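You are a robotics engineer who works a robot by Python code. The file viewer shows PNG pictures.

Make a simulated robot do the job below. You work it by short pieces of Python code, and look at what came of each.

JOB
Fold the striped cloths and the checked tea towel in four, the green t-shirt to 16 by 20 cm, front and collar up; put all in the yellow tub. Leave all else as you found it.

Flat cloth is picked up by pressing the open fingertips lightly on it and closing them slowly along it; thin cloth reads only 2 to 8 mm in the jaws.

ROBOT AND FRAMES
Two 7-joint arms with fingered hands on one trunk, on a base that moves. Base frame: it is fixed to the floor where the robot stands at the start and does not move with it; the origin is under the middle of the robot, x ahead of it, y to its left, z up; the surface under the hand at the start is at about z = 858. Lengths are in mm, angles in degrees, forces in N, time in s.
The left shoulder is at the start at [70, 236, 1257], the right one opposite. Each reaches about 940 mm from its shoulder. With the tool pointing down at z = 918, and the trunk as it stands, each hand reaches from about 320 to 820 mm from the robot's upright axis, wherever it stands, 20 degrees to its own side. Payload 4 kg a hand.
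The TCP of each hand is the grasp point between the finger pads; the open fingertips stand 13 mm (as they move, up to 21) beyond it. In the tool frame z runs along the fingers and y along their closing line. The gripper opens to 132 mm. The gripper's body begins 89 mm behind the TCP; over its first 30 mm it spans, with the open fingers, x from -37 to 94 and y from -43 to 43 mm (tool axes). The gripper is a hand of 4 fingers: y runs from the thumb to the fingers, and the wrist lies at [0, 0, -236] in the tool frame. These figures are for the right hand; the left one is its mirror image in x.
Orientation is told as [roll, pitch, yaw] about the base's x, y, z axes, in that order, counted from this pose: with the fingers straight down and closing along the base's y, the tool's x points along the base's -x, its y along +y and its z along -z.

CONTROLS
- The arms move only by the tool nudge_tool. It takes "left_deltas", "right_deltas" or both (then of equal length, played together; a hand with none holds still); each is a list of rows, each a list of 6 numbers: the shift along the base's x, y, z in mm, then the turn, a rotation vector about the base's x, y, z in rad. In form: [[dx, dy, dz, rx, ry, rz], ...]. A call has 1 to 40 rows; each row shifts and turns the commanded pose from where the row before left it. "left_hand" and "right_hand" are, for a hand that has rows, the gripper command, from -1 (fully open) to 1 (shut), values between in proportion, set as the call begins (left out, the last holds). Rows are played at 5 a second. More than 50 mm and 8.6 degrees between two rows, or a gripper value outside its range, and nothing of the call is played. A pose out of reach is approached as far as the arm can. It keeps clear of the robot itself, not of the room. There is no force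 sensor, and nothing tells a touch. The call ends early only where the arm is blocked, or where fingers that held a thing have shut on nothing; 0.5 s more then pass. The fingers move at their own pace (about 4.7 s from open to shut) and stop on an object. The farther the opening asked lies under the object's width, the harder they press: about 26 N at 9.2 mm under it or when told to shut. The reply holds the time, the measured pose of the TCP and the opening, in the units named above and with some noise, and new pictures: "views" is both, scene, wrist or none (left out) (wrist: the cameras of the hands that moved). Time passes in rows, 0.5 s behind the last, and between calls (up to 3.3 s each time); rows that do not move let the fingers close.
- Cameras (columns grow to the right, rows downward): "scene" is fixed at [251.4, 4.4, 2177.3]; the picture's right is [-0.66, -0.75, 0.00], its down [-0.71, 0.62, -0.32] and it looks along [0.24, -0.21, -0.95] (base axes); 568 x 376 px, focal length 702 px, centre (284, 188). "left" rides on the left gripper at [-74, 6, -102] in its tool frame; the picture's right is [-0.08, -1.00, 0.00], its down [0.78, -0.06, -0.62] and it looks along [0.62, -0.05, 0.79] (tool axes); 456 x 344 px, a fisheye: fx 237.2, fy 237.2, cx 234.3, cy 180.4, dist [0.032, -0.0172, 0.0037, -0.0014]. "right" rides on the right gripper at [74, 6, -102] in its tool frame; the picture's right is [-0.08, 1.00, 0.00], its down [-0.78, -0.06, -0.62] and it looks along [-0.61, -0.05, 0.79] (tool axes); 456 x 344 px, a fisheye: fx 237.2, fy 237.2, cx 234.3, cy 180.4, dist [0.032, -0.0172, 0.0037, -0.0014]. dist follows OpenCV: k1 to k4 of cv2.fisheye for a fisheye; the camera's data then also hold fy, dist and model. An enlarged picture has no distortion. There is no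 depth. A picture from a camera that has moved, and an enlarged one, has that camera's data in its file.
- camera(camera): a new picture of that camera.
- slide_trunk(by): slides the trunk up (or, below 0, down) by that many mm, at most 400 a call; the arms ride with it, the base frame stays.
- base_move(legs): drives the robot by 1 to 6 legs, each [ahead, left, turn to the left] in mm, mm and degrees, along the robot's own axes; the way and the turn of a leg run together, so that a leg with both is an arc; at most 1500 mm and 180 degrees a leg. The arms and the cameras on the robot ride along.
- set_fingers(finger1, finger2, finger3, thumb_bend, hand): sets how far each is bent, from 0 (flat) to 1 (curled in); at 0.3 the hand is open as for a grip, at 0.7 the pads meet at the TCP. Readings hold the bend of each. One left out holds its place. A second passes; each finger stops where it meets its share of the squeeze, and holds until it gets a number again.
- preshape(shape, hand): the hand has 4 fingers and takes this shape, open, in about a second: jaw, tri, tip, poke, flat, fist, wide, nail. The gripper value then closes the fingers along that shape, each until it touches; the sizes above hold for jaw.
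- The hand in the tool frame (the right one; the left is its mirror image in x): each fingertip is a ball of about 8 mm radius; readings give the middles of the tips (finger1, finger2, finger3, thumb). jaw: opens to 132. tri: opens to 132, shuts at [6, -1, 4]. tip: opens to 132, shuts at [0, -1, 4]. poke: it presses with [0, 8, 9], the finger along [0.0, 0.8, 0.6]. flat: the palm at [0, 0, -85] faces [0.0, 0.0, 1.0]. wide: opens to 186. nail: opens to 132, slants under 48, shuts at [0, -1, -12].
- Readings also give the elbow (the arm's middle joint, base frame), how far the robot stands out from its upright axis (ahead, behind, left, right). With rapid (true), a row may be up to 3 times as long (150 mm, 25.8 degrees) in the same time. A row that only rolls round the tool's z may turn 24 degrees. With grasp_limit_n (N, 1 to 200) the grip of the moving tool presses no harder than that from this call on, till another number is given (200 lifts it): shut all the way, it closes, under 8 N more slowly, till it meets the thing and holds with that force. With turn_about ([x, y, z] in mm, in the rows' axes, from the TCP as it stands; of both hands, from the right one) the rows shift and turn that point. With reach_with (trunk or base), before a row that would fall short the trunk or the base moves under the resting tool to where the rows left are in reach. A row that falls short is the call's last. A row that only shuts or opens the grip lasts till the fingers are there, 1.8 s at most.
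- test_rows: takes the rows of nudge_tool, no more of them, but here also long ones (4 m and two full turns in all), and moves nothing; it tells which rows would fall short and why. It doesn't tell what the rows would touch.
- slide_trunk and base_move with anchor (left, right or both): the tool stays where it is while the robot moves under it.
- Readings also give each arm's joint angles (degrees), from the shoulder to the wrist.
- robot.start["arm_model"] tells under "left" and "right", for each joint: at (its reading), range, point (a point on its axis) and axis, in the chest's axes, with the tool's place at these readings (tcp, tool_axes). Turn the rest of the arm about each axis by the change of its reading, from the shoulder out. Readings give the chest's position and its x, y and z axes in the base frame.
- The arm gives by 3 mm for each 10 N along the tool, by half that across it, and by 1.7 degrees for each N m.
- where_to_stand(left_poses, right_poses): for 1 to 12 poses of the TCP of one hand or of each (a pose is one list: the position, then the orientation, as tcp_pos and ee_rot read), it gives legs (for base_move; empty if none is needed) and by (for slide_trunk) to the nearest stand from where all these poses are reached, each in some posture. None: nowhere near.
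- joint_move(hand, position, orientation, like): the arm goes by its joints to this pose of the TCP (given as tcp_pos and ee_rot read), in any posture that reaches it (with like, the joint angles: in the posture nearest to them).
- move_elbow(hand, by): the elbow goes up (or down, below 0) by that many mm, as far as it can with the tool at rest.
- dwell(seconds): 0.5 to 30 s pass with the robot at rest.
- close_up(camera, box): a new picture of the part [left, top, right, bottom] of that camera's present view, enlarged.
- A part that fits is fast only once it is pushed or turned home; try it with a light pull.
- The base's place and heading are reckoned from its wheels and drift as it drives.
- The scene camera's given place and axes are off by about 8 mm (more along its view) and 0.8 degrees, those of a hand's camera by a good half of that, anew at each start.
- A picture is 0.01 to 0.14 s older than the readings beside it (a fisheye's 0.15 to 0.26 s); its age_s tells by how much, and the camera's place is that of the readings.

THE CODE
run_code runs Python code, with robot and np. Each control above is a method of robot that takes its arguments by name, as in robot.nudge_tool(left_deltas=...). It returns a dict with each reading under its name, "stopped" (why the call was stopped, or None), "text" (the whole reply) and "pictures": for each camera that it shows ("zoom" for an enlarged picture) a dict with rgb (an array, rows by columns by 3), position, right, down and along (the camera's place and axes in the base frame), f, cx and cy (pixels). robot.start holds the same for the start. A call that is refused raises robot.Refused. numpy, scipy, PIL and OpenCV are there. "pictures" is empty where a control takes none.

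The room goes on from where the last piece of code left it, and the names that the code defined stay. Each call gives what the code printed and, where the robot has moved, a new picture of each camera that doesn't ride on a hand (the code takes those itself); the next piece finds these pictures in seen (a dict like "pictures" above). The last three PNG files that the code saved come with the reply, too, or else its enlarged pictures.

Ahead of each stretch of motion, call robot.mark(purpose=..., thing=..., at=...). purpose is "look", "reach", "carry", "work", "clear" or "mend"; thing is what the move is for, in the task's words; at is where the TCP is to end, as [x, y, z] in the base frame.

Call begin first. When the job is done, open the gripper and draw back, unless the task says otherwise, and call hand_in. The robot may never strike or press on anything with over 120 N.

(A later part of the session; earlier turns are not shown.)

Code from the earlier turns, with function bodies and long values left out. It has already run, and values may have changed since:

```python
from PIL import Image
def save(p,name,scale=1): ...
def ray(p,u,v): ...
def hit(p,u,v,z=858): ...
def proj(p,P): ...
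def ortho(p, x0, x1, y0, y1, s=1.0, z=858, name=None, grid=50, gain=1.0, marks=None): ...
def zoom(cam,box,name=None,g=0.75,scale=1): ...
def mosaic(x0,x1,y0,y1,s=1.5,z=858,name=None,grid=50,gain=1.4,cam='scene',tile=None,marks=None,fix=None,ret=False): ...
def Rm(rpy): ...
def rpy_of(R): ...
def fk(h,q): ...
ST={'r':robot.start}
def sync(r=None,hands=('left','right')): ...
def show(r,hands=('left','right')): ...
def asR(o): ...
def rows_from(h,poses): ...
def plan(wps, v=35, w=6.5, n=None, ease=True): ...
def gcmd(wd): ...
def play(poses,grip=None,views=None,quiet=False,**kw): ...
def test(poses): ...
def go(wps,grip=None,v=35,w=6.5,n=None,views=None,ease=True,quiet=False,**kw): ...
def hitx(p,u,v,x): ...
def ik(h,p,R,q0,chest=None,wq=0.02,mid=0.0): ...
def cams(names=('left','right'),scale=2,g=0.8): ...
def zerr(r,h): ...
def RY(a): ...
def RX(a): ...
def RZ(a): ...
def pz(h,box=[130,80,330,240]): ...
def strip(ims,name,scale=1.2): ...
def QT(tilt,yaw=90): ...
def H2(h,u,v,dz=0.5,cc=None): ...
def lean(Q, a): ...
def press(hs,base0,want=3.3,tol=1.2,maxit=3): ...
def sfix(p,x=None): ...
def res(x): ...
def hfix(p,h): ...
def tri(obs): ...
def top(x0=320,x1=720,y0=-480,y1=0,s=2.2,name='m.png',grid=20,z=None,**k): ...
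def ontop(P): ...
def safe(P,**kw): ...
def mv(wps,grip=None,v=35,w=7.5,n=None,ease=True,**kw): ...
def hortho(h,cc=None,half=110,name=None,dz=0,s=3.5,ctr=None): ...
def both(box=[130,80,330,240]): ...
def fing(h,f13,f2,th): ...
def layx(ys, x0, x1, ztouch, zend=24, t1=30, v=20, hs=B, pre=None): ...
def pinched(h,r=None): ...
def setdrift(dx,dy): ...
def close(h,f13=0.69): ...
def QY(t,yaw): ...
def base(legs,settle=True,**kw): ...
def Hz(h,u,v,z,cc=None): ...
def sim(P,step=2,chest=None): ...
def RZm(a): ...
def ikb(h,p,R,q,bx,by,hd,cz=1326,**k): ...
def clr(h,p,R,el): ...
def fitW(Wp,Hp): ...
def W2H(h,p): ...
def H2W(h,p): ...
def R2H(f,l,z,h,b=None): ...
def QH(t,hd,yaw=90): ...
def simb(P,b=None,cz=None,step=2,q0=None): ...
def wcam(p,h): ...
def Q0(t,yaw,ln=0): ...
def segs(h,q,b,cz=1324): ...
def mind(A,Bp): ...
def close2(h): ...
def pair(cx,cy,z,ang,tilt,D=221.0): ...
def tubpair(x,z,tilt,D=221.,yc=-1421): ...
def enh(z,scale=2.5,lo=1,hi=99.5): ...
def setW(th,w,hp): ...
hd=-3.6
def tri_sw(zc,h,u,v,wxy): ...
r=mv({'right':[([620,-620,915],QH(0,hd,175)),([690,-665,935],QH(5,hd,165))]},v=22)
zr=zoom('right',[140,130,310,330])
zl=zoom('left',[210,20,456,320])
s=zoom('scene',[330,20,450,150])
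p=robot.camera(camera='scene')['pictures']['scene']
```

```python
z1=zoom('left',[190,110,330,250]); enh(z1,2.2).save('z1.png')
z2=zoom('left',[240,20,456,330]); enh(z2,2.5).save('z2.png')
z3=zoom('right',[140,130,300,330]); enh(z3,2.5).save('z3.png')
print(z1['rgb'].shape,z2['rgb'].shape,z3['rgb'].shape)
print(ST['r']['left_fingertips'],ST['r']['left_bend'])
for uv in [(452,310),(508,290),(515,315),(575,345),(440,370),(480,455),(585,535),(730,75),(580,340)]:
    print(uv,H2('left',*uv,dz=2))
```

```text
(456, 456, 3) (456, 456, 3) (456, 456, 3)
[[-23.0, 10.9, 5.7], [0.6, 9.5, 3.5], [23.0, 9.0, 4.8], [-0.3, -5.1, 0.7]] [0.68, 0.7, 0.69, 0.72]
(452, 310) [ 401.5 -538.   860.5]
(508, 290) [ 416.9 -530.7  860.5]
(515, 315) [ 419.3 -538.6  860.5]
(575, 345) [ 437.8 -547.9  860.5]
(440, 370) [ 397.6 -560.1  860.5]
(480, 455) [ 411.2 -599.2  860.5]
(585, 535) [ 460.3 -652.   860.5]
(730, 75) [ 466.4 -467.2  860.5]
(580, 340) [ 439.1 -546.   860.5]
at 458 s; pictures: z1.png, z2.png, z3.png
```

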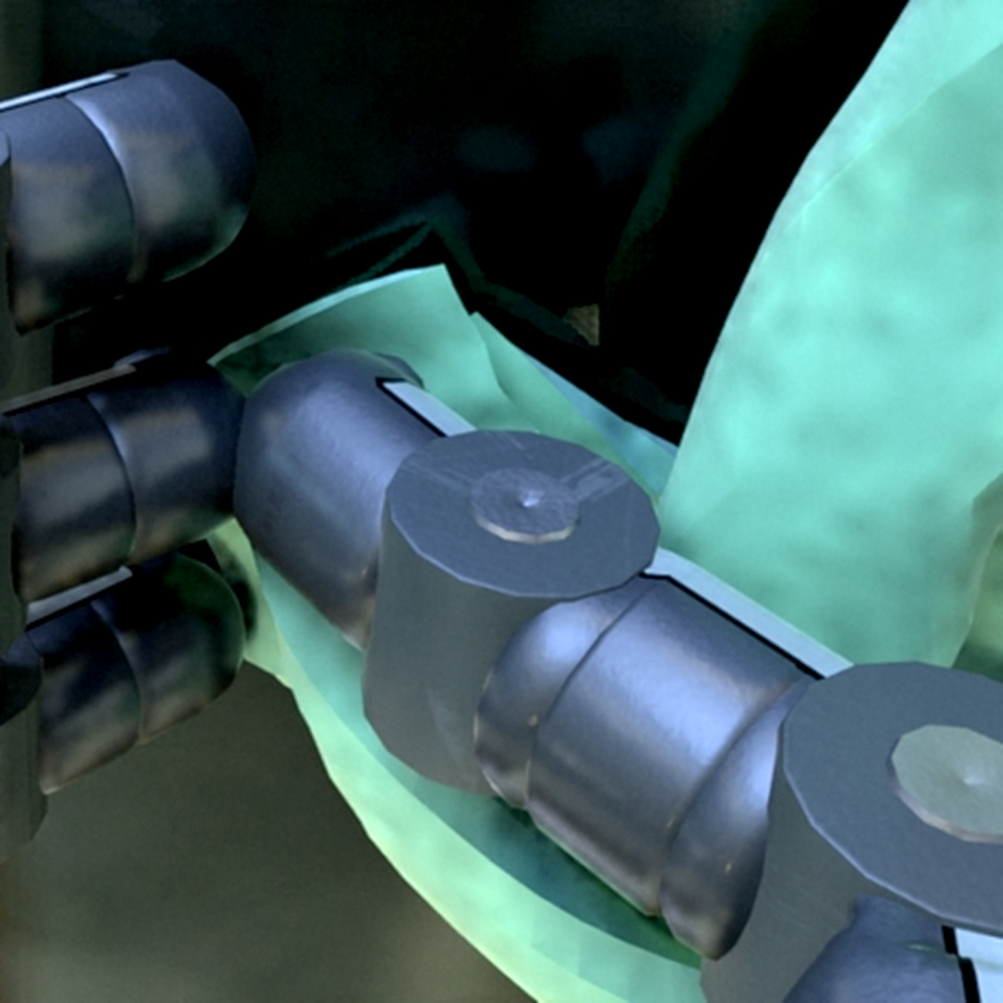

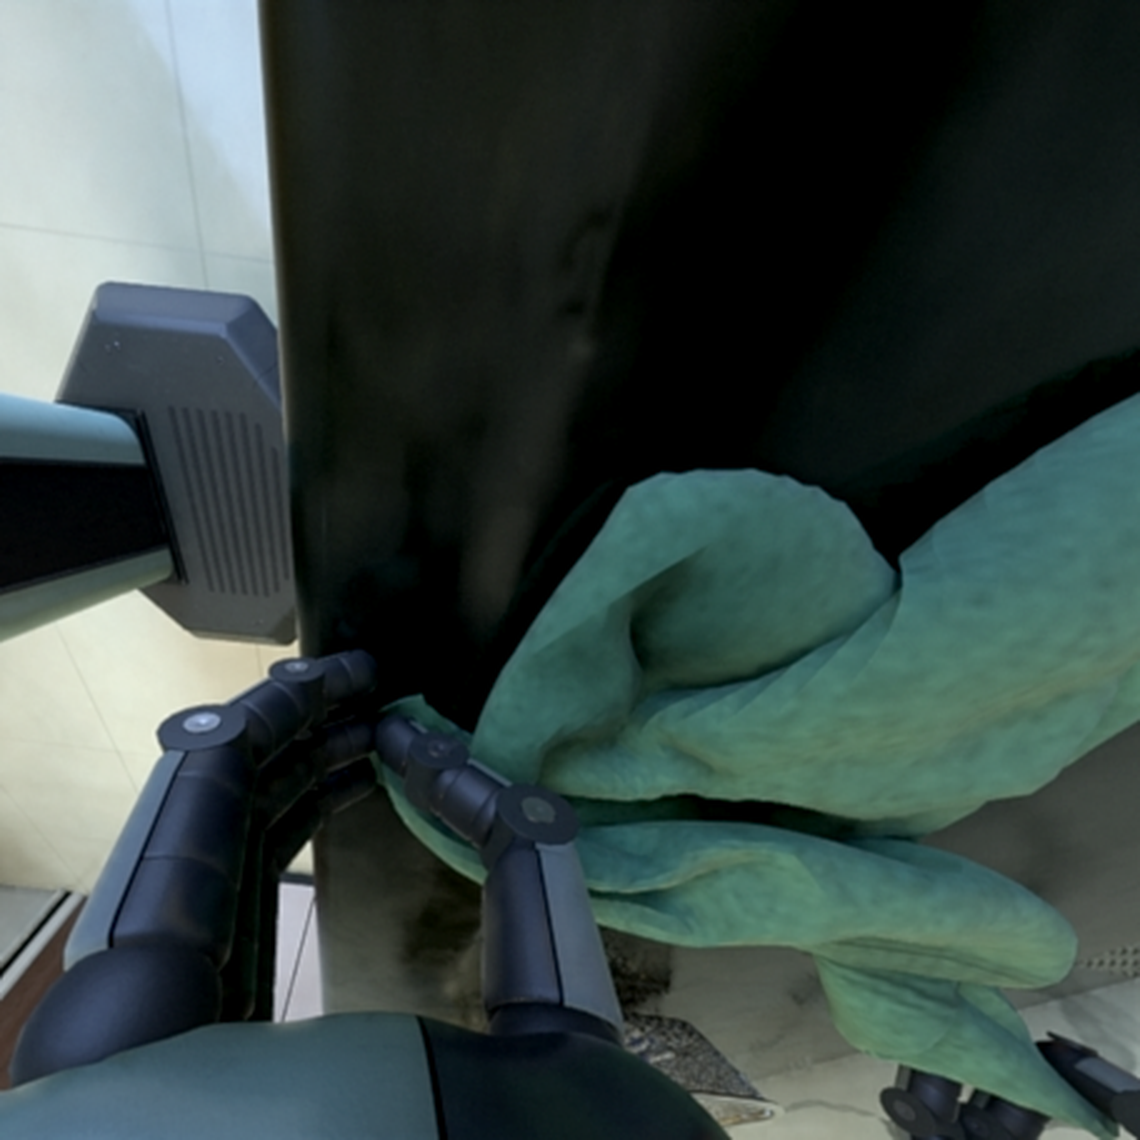

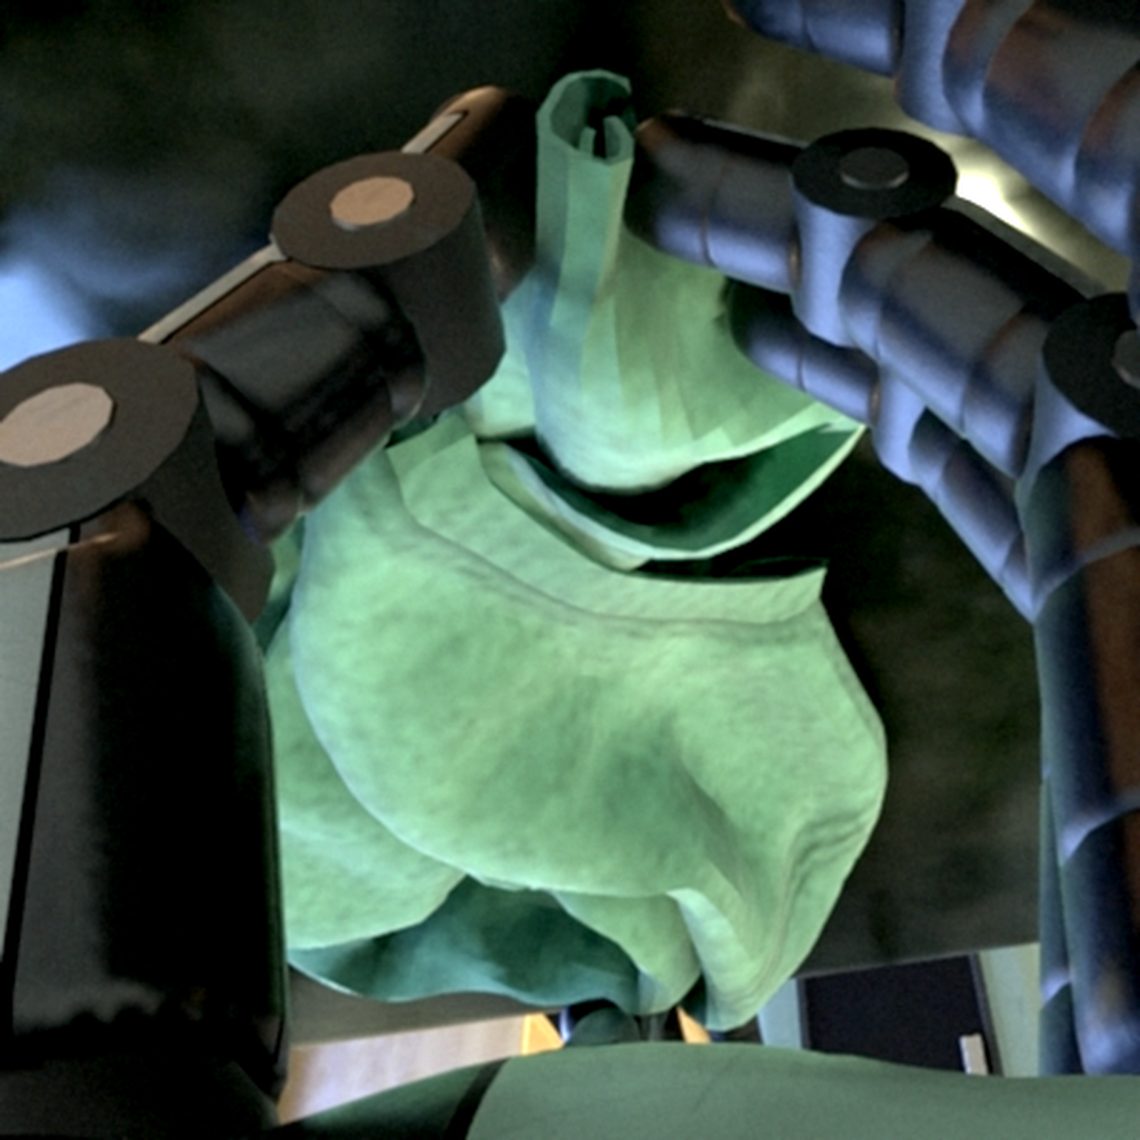

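```python
robot.mark(purpose='work',thing='green t-shirt',at=[412,-400,871])
r=mv({'left':[([412,-400,870.5],None)],'right':[([680,-665,945],None)]},v=18)
c=cams()
z2=zoom('left',[170,110,400,340]); enh(z2,2.2).save('z2.png')
top(340,760,-720,-280,2.4,'m.png',20)
```

```text
t 460.7 stopped: None base [27.1, -513.4, -3.6] chest z 1329.2
  left [413.0, -400.7, 872.9] [4.0, 0.5, 86.3] w 11.5 err [ 1.  -0.7  2.4] elb [ 439. -158. 1332.] q [  94.   29. -124.  120.  -60.   -9.   -4.]
  right [679.3, -664.4, 945.6] [-1.3, 5.0, 161.3] w 25.0 err [-0.7  0.6  0.6] elb [ 427. -814. 1365.] q [  99.   10. -124.   67.  -60.   16. -105.]
at 461 s; pictures: scene, c.png, z2.png, m.png
```

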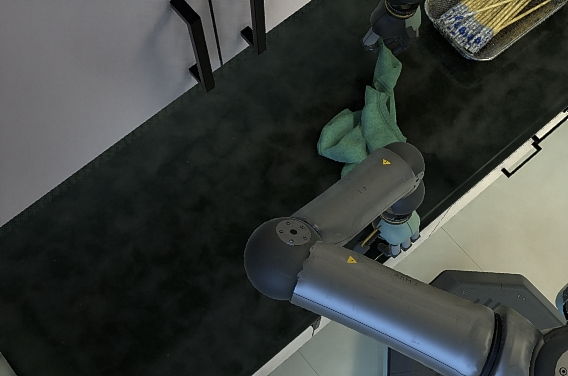

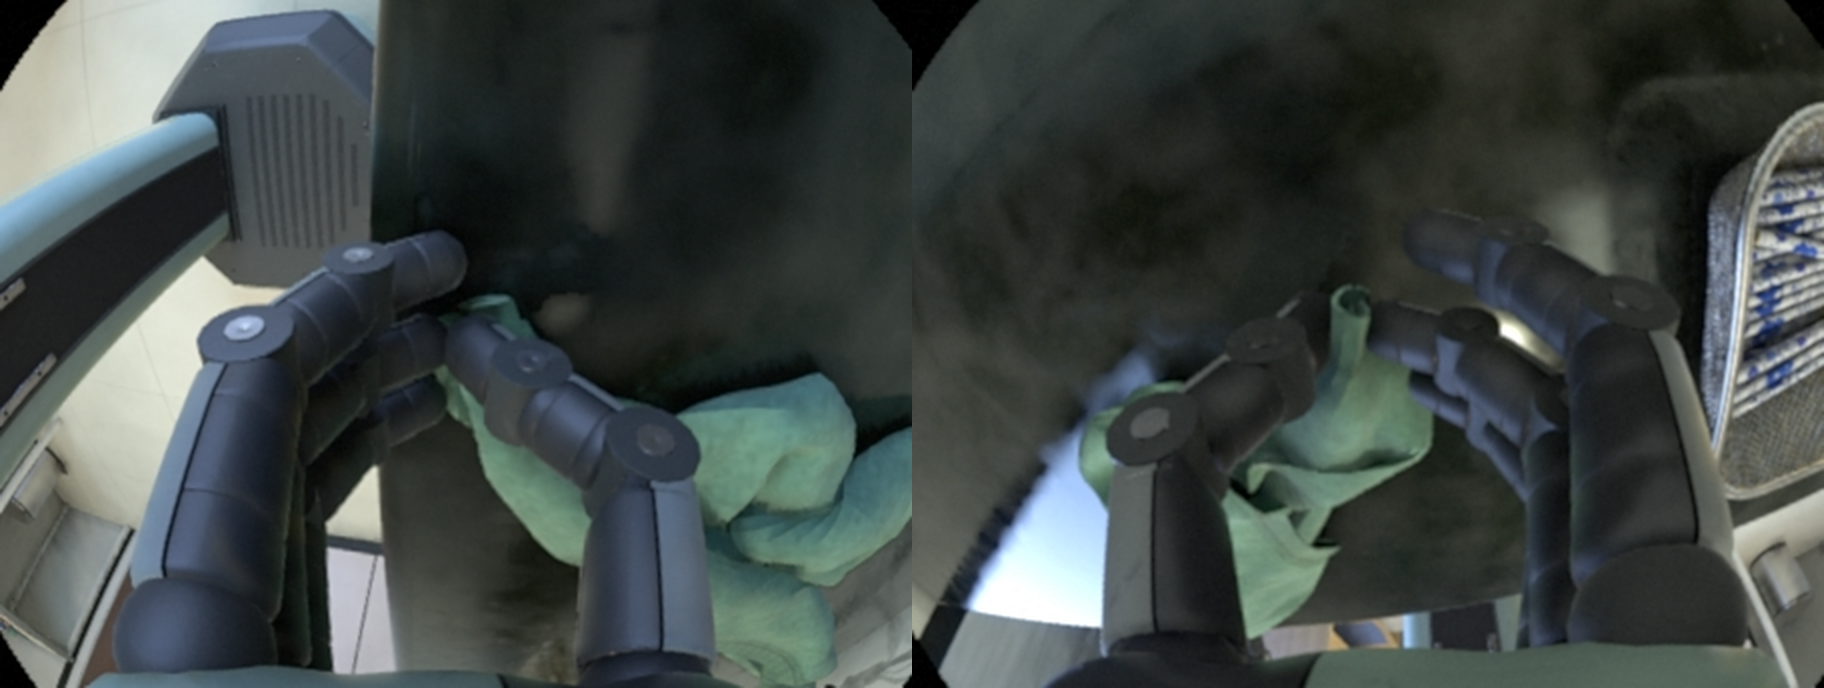

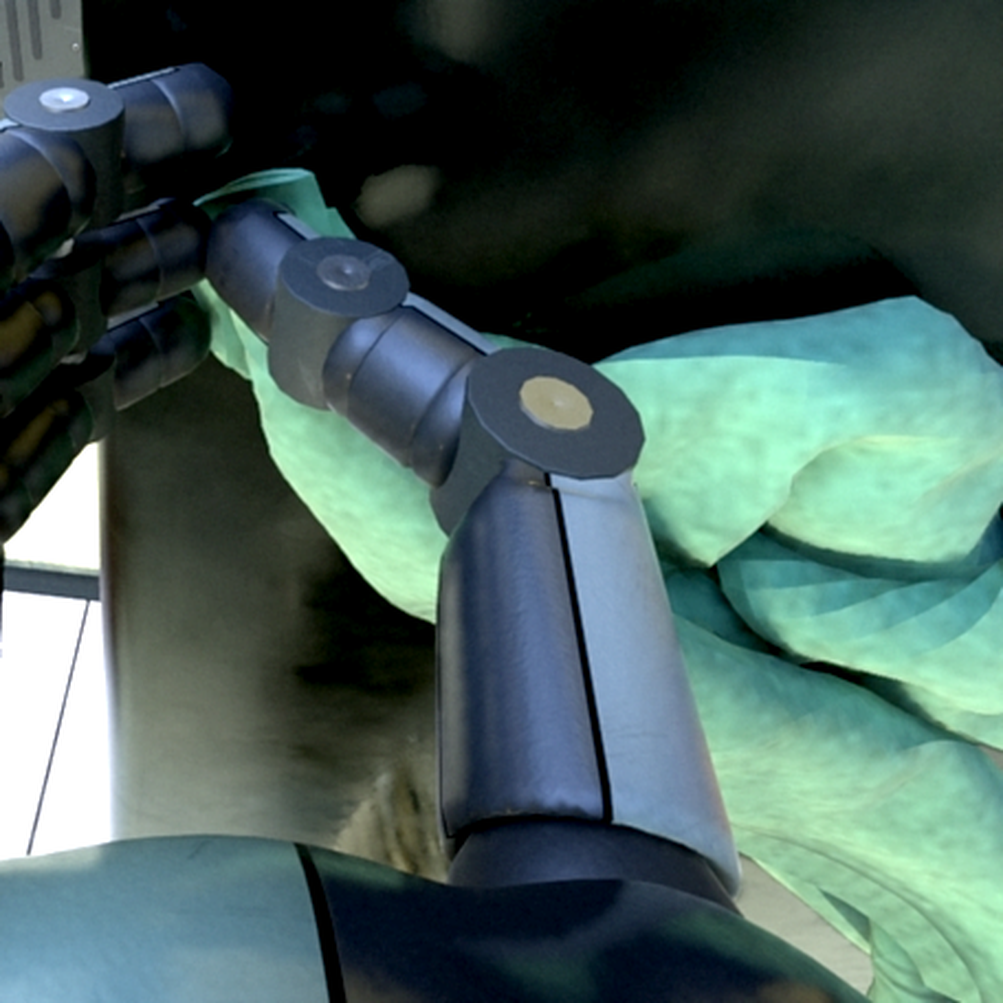

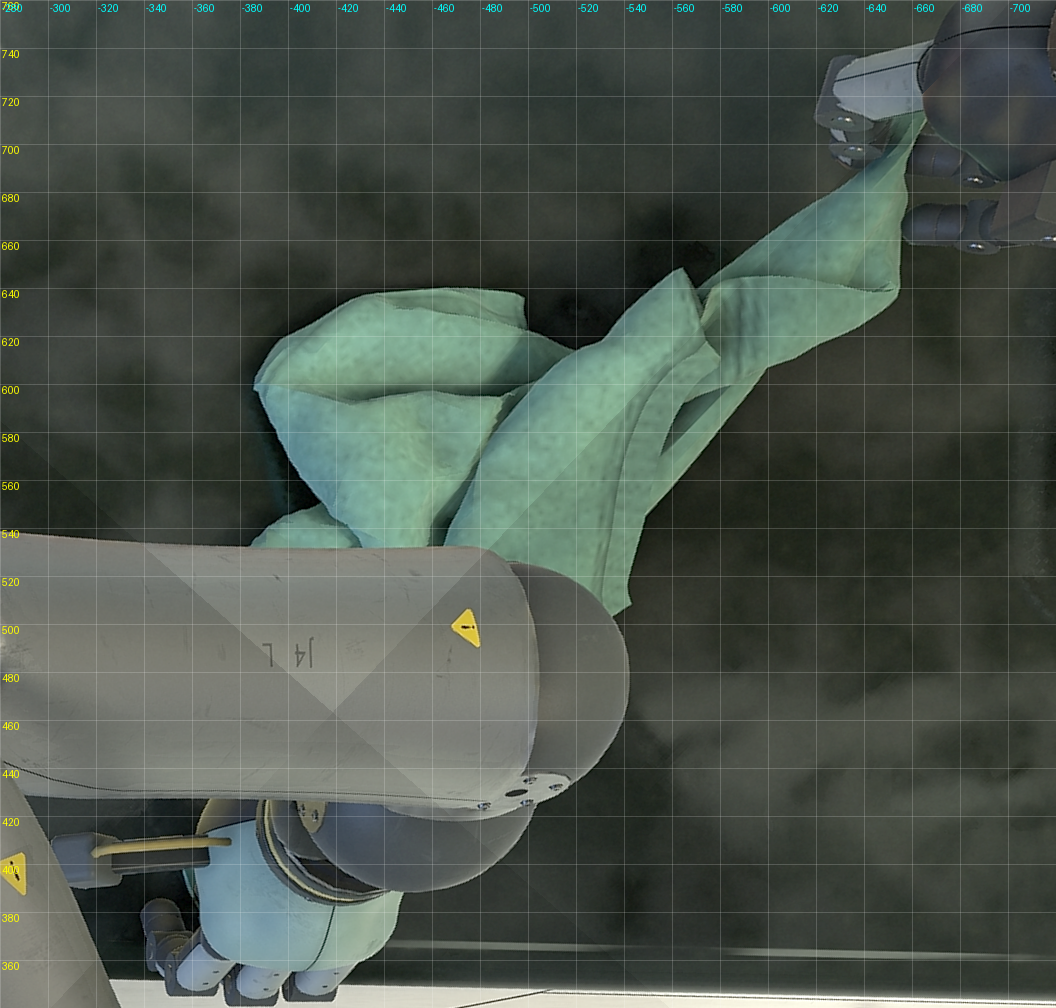

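```python
robot.mark(purpose='reach',thing='green t-shirt',at=[428,-420,872])
r=mv({'left':[([412,-400,884],None)]},n=1)
r=mv({'left':[([418,-408,902],lean(QH(0,hd,105),2)),([426,-418,905],lean(QH(0,hd,122),1.5))]},grip={'left':56},v=14,w=5)
c=cams()
hortho('left',half=100,s=4.5)
z2=zoom('left',[150,90,350,290]); enh(z2,2.2).save('z2.png')
```

```text
t 461.8 stopped: None base [27.1, -513.3, -3.5] chest z 1329.1
  left [411.3, -399.1, 883.8] [4.0, 0.2, 86.4] w 12.0 err [-0.7  0.9 -0.2] elb [ 438. -155. 1339.] q [  95.   30. -123.  121.  -61.   -8.   -3.]
t 464.2 stopped: None base [27.1, -513.4, -3.6] chest z 1333.0
  left [426.3, -417.0, 905.2] [1.5, 0.4, 118.6] w 55.2 err [0.3 1.  0.2] elb [ 439. -158. 1342.] q [  94.   30. -119.  121.  -64.   -9.   31.]
at 464 s; pictures: scene, c.png, o_left.png, z2.png
```

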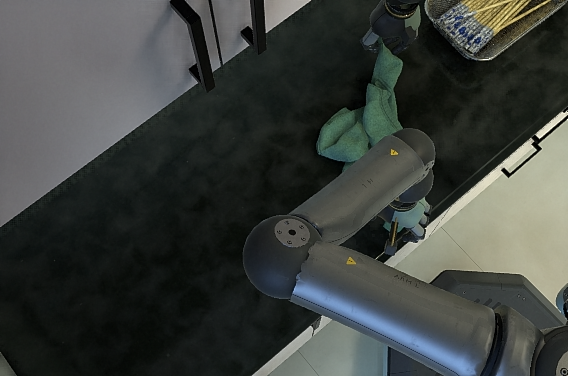

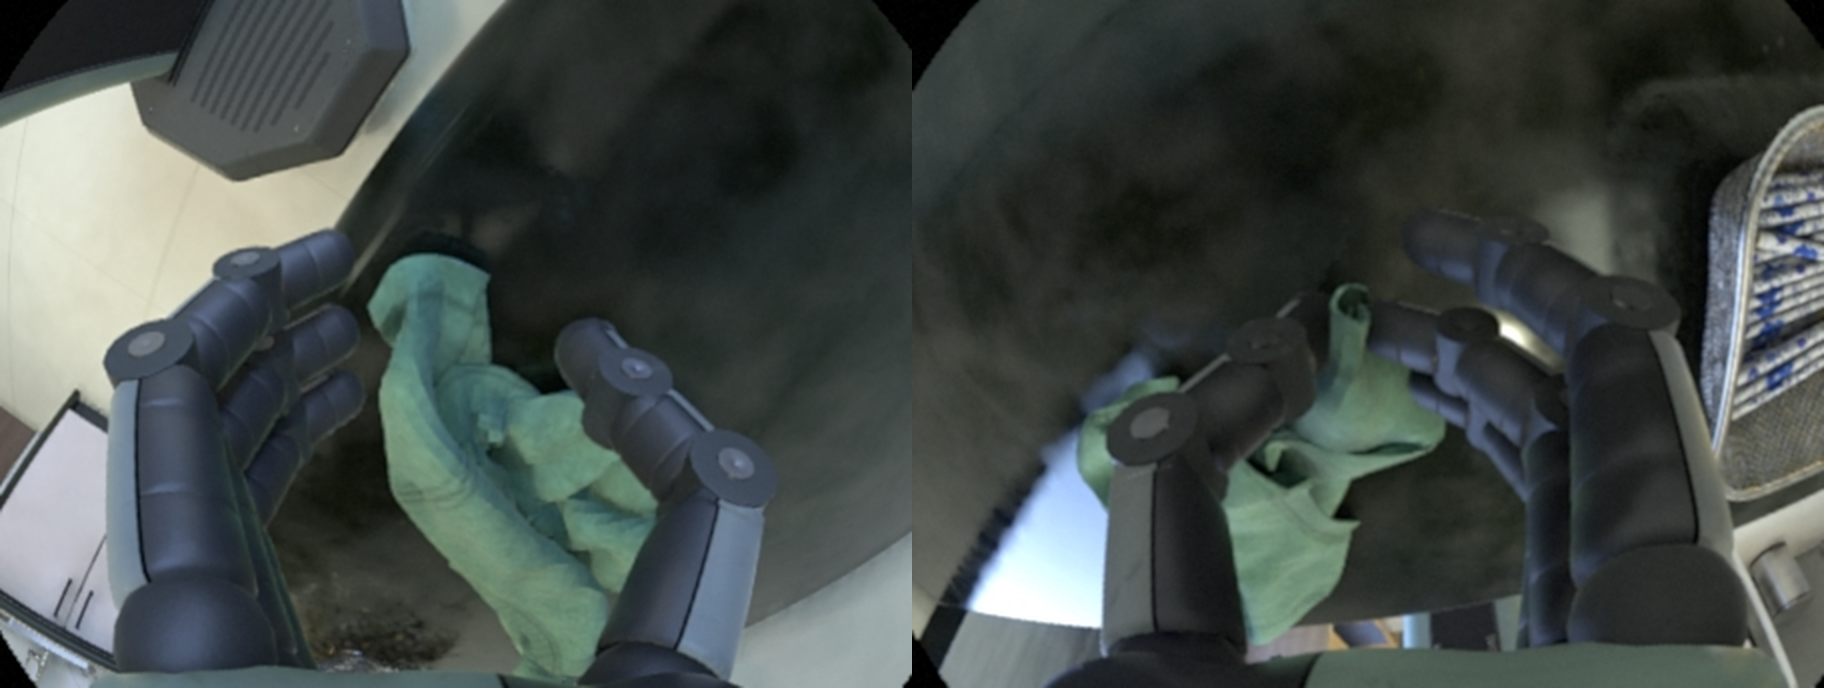

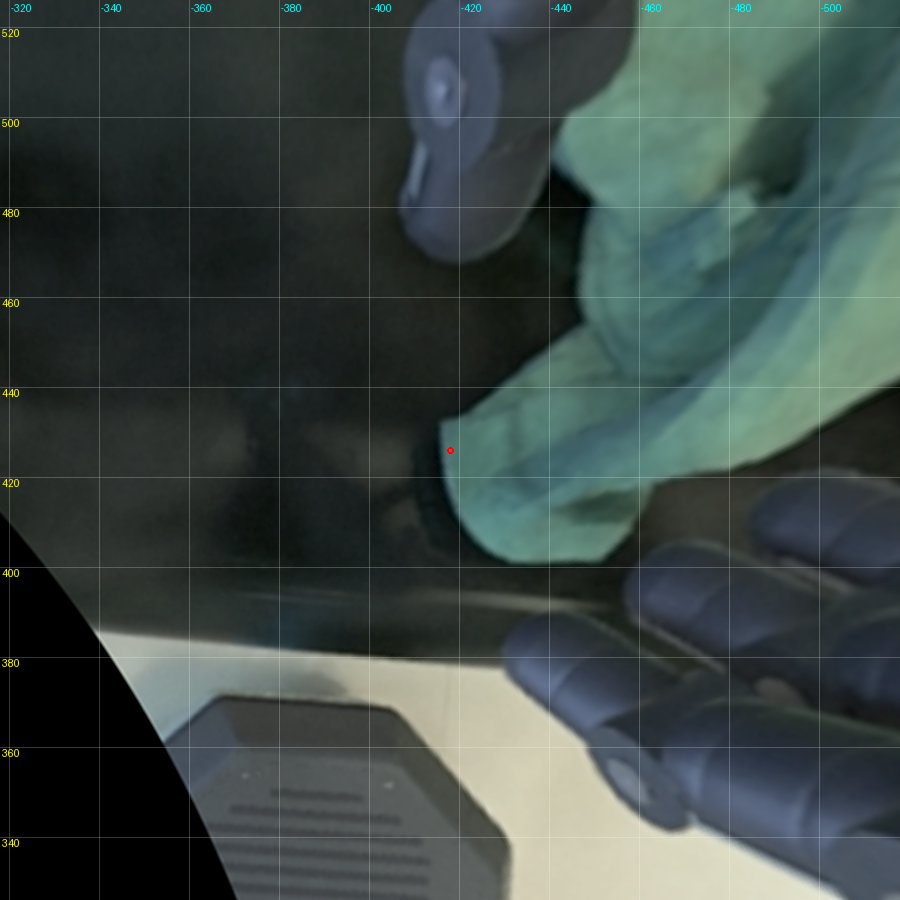

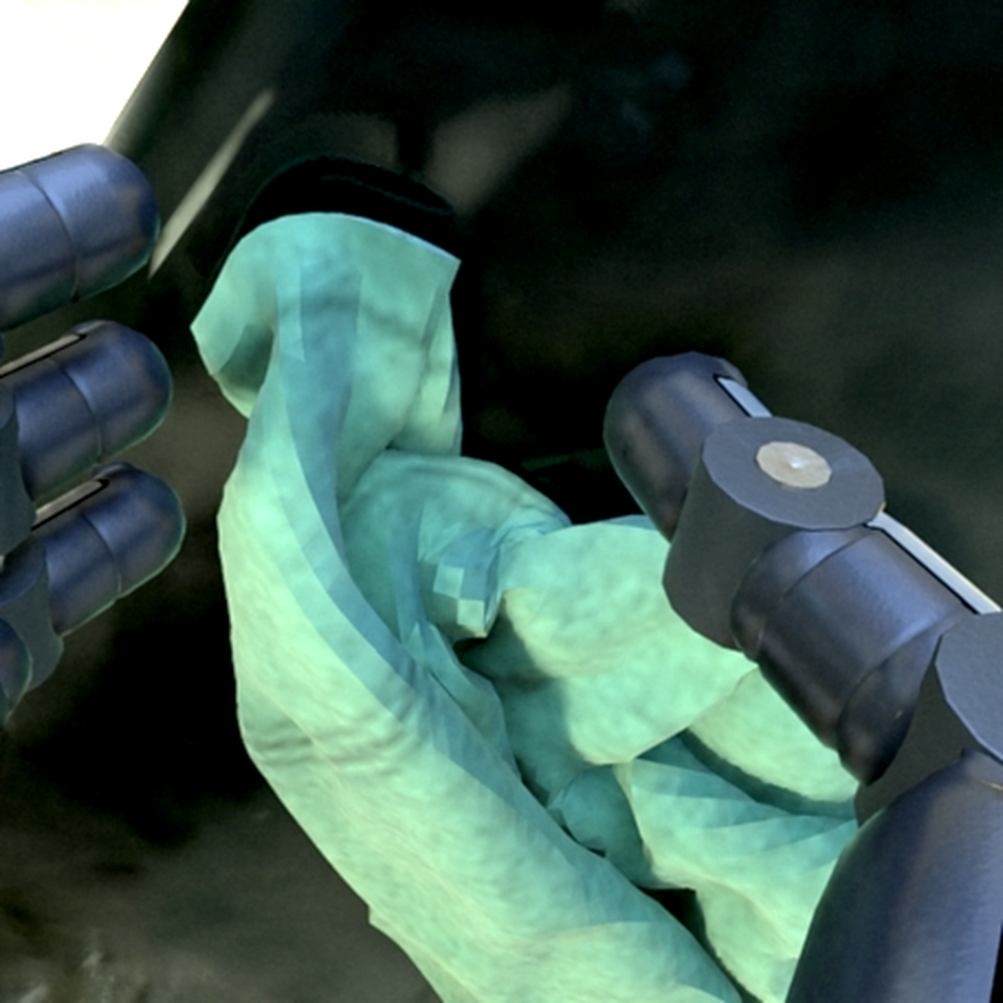

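```python
show(robot.dwell(seconds=0.5)) if False else None
robot.mark(purpose='reach',thing='green t-shirt',at=[424,-436,872])
r=mv({'left':[([424,-434,888],None),([424,-436,871.5],None)]},v=10)
c=cams(names=('left',))
print(zerr(ST['r'],'left'))
```

```text
t 465.6 stopped: None base [27.1, -513.4, -3.6] chest z 1333.1
  left [424.1, -435.1, 872.7] [1.5, 0.1, 118.5] w 55.2 err [0.1 0.9 1.2] elb [ 447. -181. 1318.] q [  90.   26. -120.  117.  -62.  -12.   30.]
1.2000000000000455
at 466 s; pictures: scene, c.png
```

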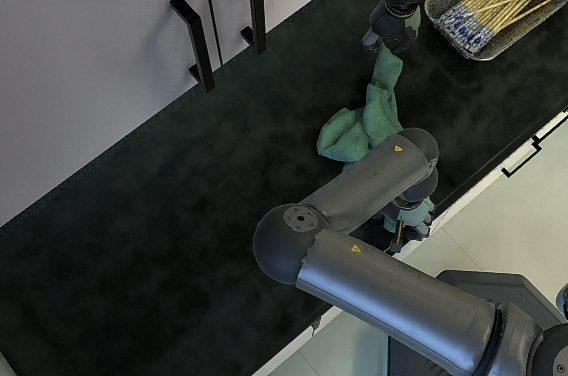

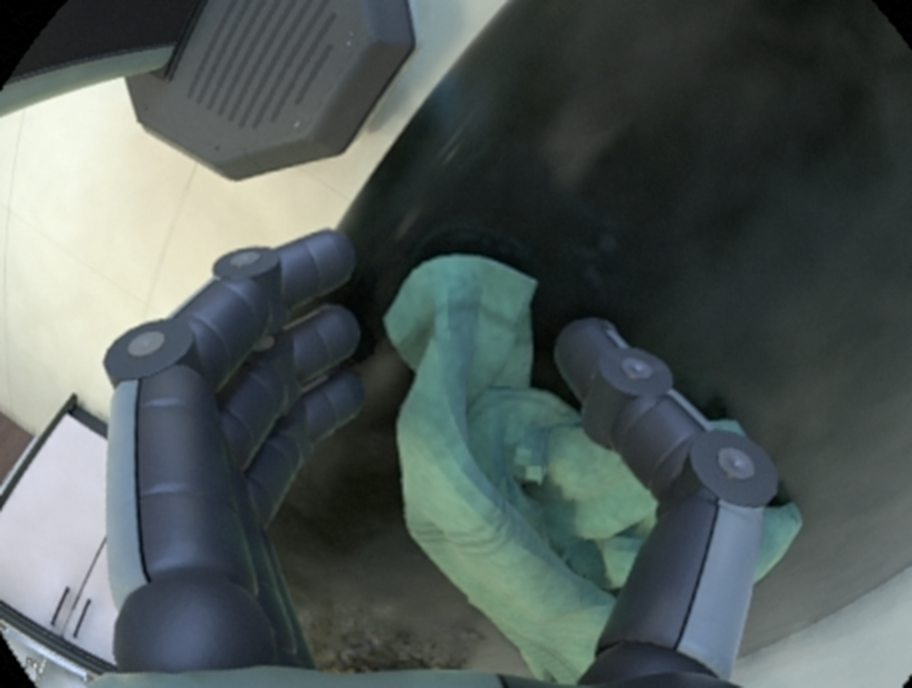

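```python
robot.mark(purpose='reach',thing='green t-shirt',at=[424,-436,872])
fing('left',.6,.6,.6)
close2('left')
c=cams()
print(pinched('left'),pinched('right'))
```

```text
left 466.5 None [[-23.5, 24.8, 4.6], [-0.4, 24.6, 4.6], [22.9, 24.7, 5.2], [0.6, -22.1, 3.0]] [0.6, 0.6, 0.6, 0.62] zerr 1.6
left 467.8 None [[-23.1, 3.5, 3.5], [0.0, 11.9, 4.9], [22.9, 11.8, 5.4], [-0.5, -9.4, 1.7]] [0.72, 0.68, 0.68, 0.69] zerr 0.3
21.54483696851754 21.84971395693774
at 468 s; pictures: scene, c.png
```

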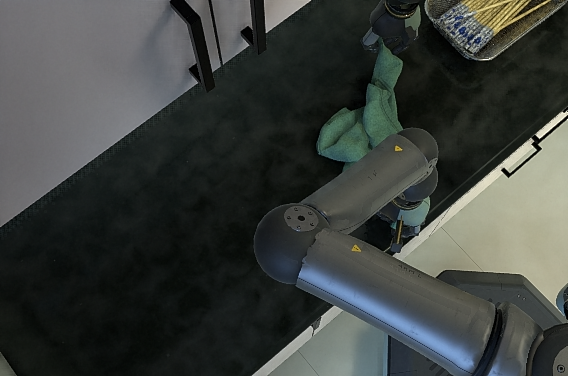

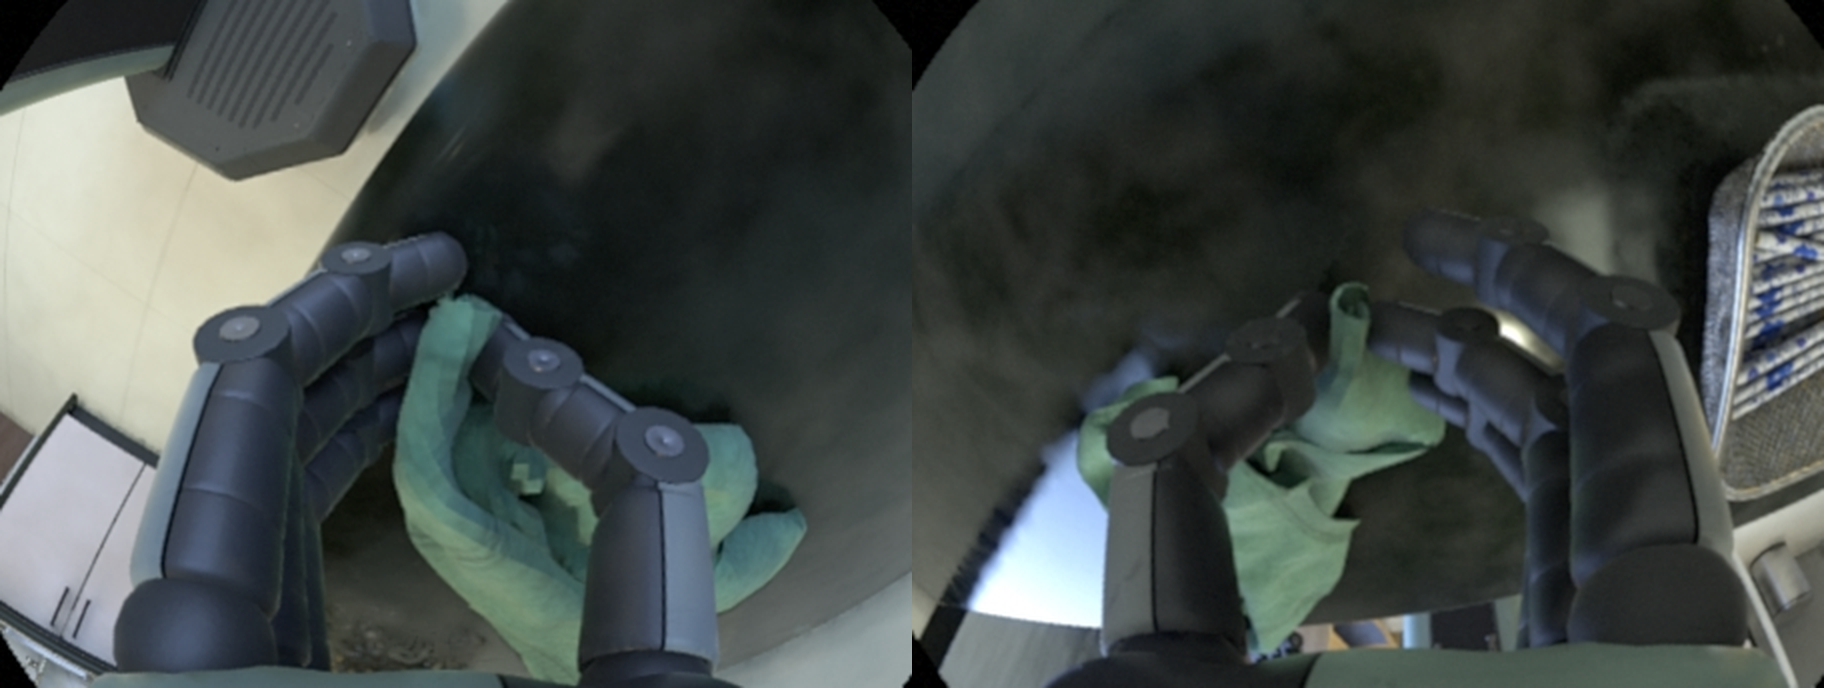

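```python
wp={'left':[(R2H(425,125,960,'left'),QH(5,hd,115)),(R2H(440,175,1120,'left'),QH(25,hd,98)),(R2H(450,195,1260,'left'),QH(45,hd,90))],
    'right':[(R2H(620,-135,1010,'right'),QH(10,hd,145)),(R2H(520,-175,1130,'right'),QH(27,hd,112)),(R2H(450,-195,1260,'right'),QH(45,hd,90))]}
P=plan(wp,v=28,w=6)
print(len(P['left']),[int(np.linalg.norm(a[0]-b[0])) for a,b in zip(P['left'],P['right'])])
test(P); simb(P,step=4)
```

```text
17 [347, 340, 333, 330, 330, 331, 335, 341, 348, 355, 360, 366, 372, 378, 384, 388, 390]
left hand would fall short: row 11, 12, 13, 14, 15, 16 (row 11: joint 4, 5 at its end (1 is at the shoulder); short by 9.0 mm and 2.0 degrees; the last pose is in reach with the trunk moved by -100.0 mm; with reach_with the robot looks for a place from which the rows are in reach)
right hand would fall short: row 15, 16, 17 (row 15: joint 4, 5 at its end (1 is at the shoulder); short by 28.0 mm and 5.0 degrees; the last pose is in reach with the trunk moved by -100.0 mm; with reach_with the robot looks for a place from which the rows are in reach)
left [ 457 -418  951] [ 100   29 -116  121  -67   -8   25] 0.0 elbW [ 394 -122 1375] wtopW [ 409 -380 1280]
left [ 471 -386 1051] [ 114   36 -113  135  -74   -8   22] 0.0 elbW [ 357  -85 1442] wtopW [ 353 -351 1367]
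left [ 480 -361 1152] [ 121   44 -100  144  -84   -5   16] 6.9 elbW [ 314  -48 1470] wtopW [ 291 -323 1438]
left [ 488 -348 1250] [ 138   46 -100  144  -84    0    8] 27.5 elbW [ 259  -37 1526] wtopW [ 233 -309 1488]
left [ 488 -347 1260] [ 140   46 -100  144  -84    0    7] 28.5 elbW [ 252  -35 1530] wtopW [ 228 -308 1493]
right [ 642 -685 1010] [ 105   22 -117   85  -65    7  -83] 0.0 elbW [ 403 -839 1398] wtopW [ 579 -636 1328]
right [ 579 -708 1084] [ 113   37 -111  113  -70   -5  -51] 0.0 elbW [ 354 -920 1432] wtopW [ 461 -669 1387]
right [ 517 -725 1164] [ 124   45 -106  135  -78   -8  -18] 0.0 elbW [ 303 -961 1468] wtopW [ 341 -687 1439]
right [ 468 -736 1257] [138  48 -99 144 -84   0   4] 22.9 elbW [ 251 -973 1515] wtopW [ 235 -698 1488]
right [ 464 -736 1267] [141  48 -99 144 -84   1   6] 26.8 elbW [ 243 -972 1523] wtopW [ 226 -698 1493]
at 468 s; pictures: scene
```

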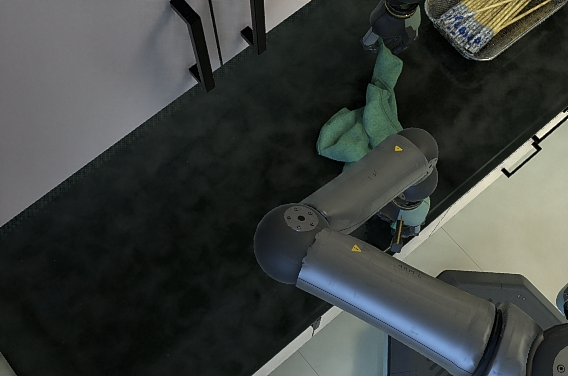

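```python
wp={'left':[(R2H(450,130,960,'left'),QH(6,hd,115)),(R2H(530,175,1120,'left'),QH(27,hd,98)),(R2H(585,195,1290,'left'),QH(48,hd,90))],
    'right':[(R2H(650,-140,1010,'right'),QH(12,hd,145)),(R2H(610,-175,1130,'right'),QH(29,hd,112)),(R2H(585,-195,1290,'right'),QH(48,hd,90))]}
P=plan(wp,v=28,w=6)
print(len(P['left']),[int(np.linalg.norm(a[0]-b[0])) for a,b in zip(P['left'],P['right'])])
test(P); simb(P,step=4)
```

```text
19 [349, 346, 343, 341, 340, 340, 341, 344, 347, 352, 356, 361, 365, 370, 376, 380, 385, 388, 390]
every row is in reach
left [ 473 -417  942] [  99   29 -117  118  -66   -8   23] 0.0 elbW [ 395 -122 1370] wtopW [ 424 -378 1271]
left [ 526 -391 1033] [ 111   34 -115  123  -70   -8   14] 0.0 elbW [ 367  -93 1428] wtopW [ 411 -354 1350]
left [ 571 -371 1130] [ 121   41 -112  127  -72  -10    2] 0.0 elbW [ 327  -61 1469] wtopW [ 389 -327 1420]
left [ 607 -359 1231] [ 130   44 -109  127  -75  -12   -6] 0.0 elbW [ 293  -47 1500] wtopW [ 364 -314 1480]
left [ 623 -356 1290] [ 134   45 -107  126  -76  -13  -11] 0.0 elbW [ 276  -41 1513] wtopW [ 351 -308 1510]
right [ 670 -689 1003] [ 103   19 -119   78  -63    8  -89] 0.0 elbW [ 408 -826 1390] wtopW [ 601 -639 1320]
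right [ 648 -711 1071] [ 109   31 -113   97  -66   -2  -64] 0.0 elbW [ 375 -892 1420] wtopW [ 528 -668 1374]
right [ 623 -728 1145] [ 116   39 -108  112  -71  -10  -39] 0.0 elbW [ 339 -932 1446] wtopW [ 452 -680 1423]
right [ 606 -740 1238] [ 125   45 -104  122  -76  -13  -22] 0.0 elbW [ 299 -962 1473] wtopW [ 382 -697 1477]
right [ 599 -745 1297] [ 130   47 -101  125  -80  -13  -12] 0.0 elbW [ 280 -967 1492] wtopW [ 349 -698 1510]
at 468 s; pictures: scene
```

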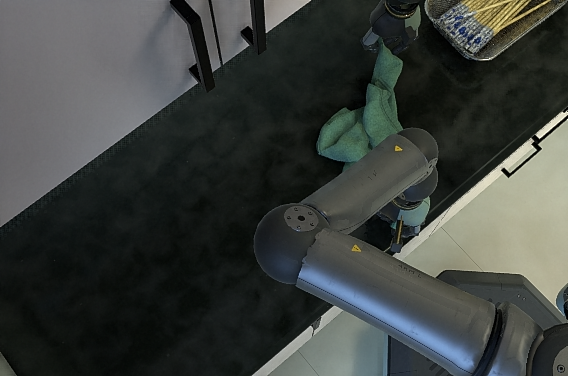

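```python
robot.mark(purpose='work',thing='green t-shirt',at=list(map(float,wp['left'][-1][0])))
r=safe(P)
c=cams()
print(pinched('left'),pinched('right'))
z=zoom('scene',[280,0,500,200]); enh(z,2).save('z1.png')
```

```text
t 472.2 stopped: None base [27.1, -513.4, -3.6] chest z 1329.6
  left [623.3, -355.2, 1289.0] [-48.0, -0.1, 86.4] w 16.0 err [ 0.2  0.3 -1. ] elb [ 310.  -71. 1524.] q [ 140.   45. -111.  128.  -73.  -12.  -10.]
  right [599.2, -744.8, 1296.9] [-48.1, 0.2, 86.4] w 24.8 err [ 0.6 -0.1 -0.1] elb [ 251. -987. 1530.] q [ 140.   44. -111.  127.  -74.  -10.  -10.]
20.522183119736553 21.130309983528402
at 473 s; pictures: scene, c.png, z1.png
```

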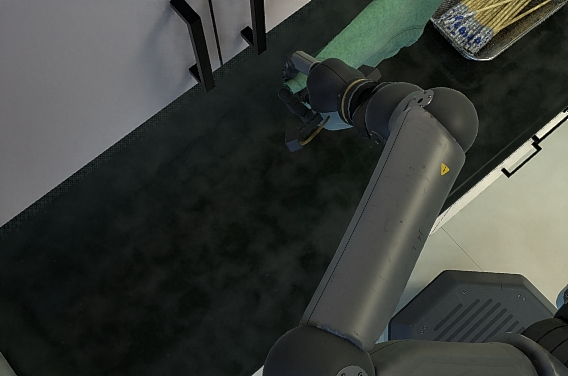

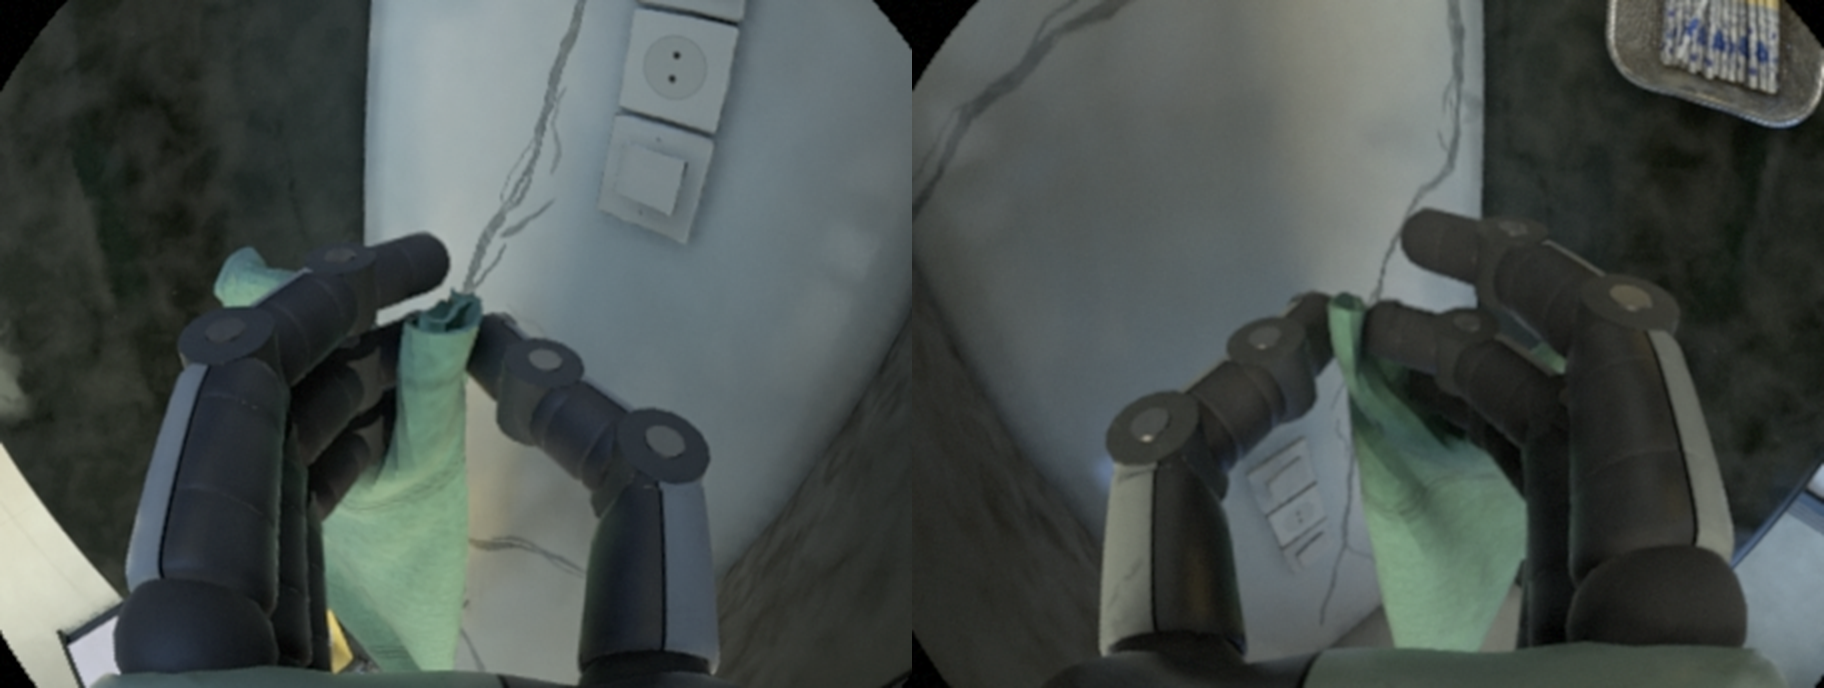

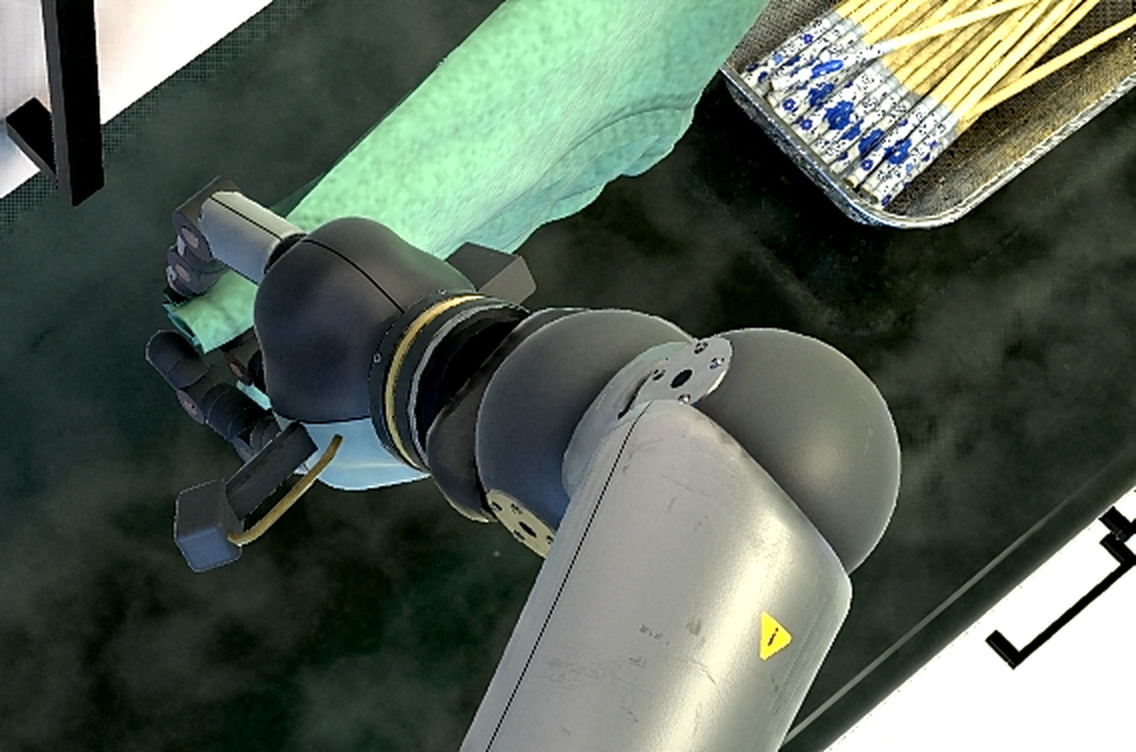

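```python
robot.mark(purpose='carry',thing='green t-shirt',at=[634,-186,1290])
r=base([[0,170,0]])
c=cams()
z=zoom('scene',[200,10,460,230]); enh(z,2.2).save('z1.png')
```

```text
t 474.7 stopped: None base [39.8, -345.8, -3.7] chest z 1330.0
  left [633.3, -184.9, 1288.9] [-48.1, 0.1, 86.4] w 16.0 err [0. 0. 0.] elb [ 320.   98. 1524.] q [ 140.   45. -111.  128.  -73.  -12.  -10.]
  right [609.0, -574.8, 1297.5] [-48.2, 0.3, 86.4] w 24.8 err [0. 0. 0.] elb [ 261. -819. 1530.] q [ 140.   44. -111.  127.  -74.  -10.  -10.]
at 475 s; pictures: scene, c.png, z1.png
```

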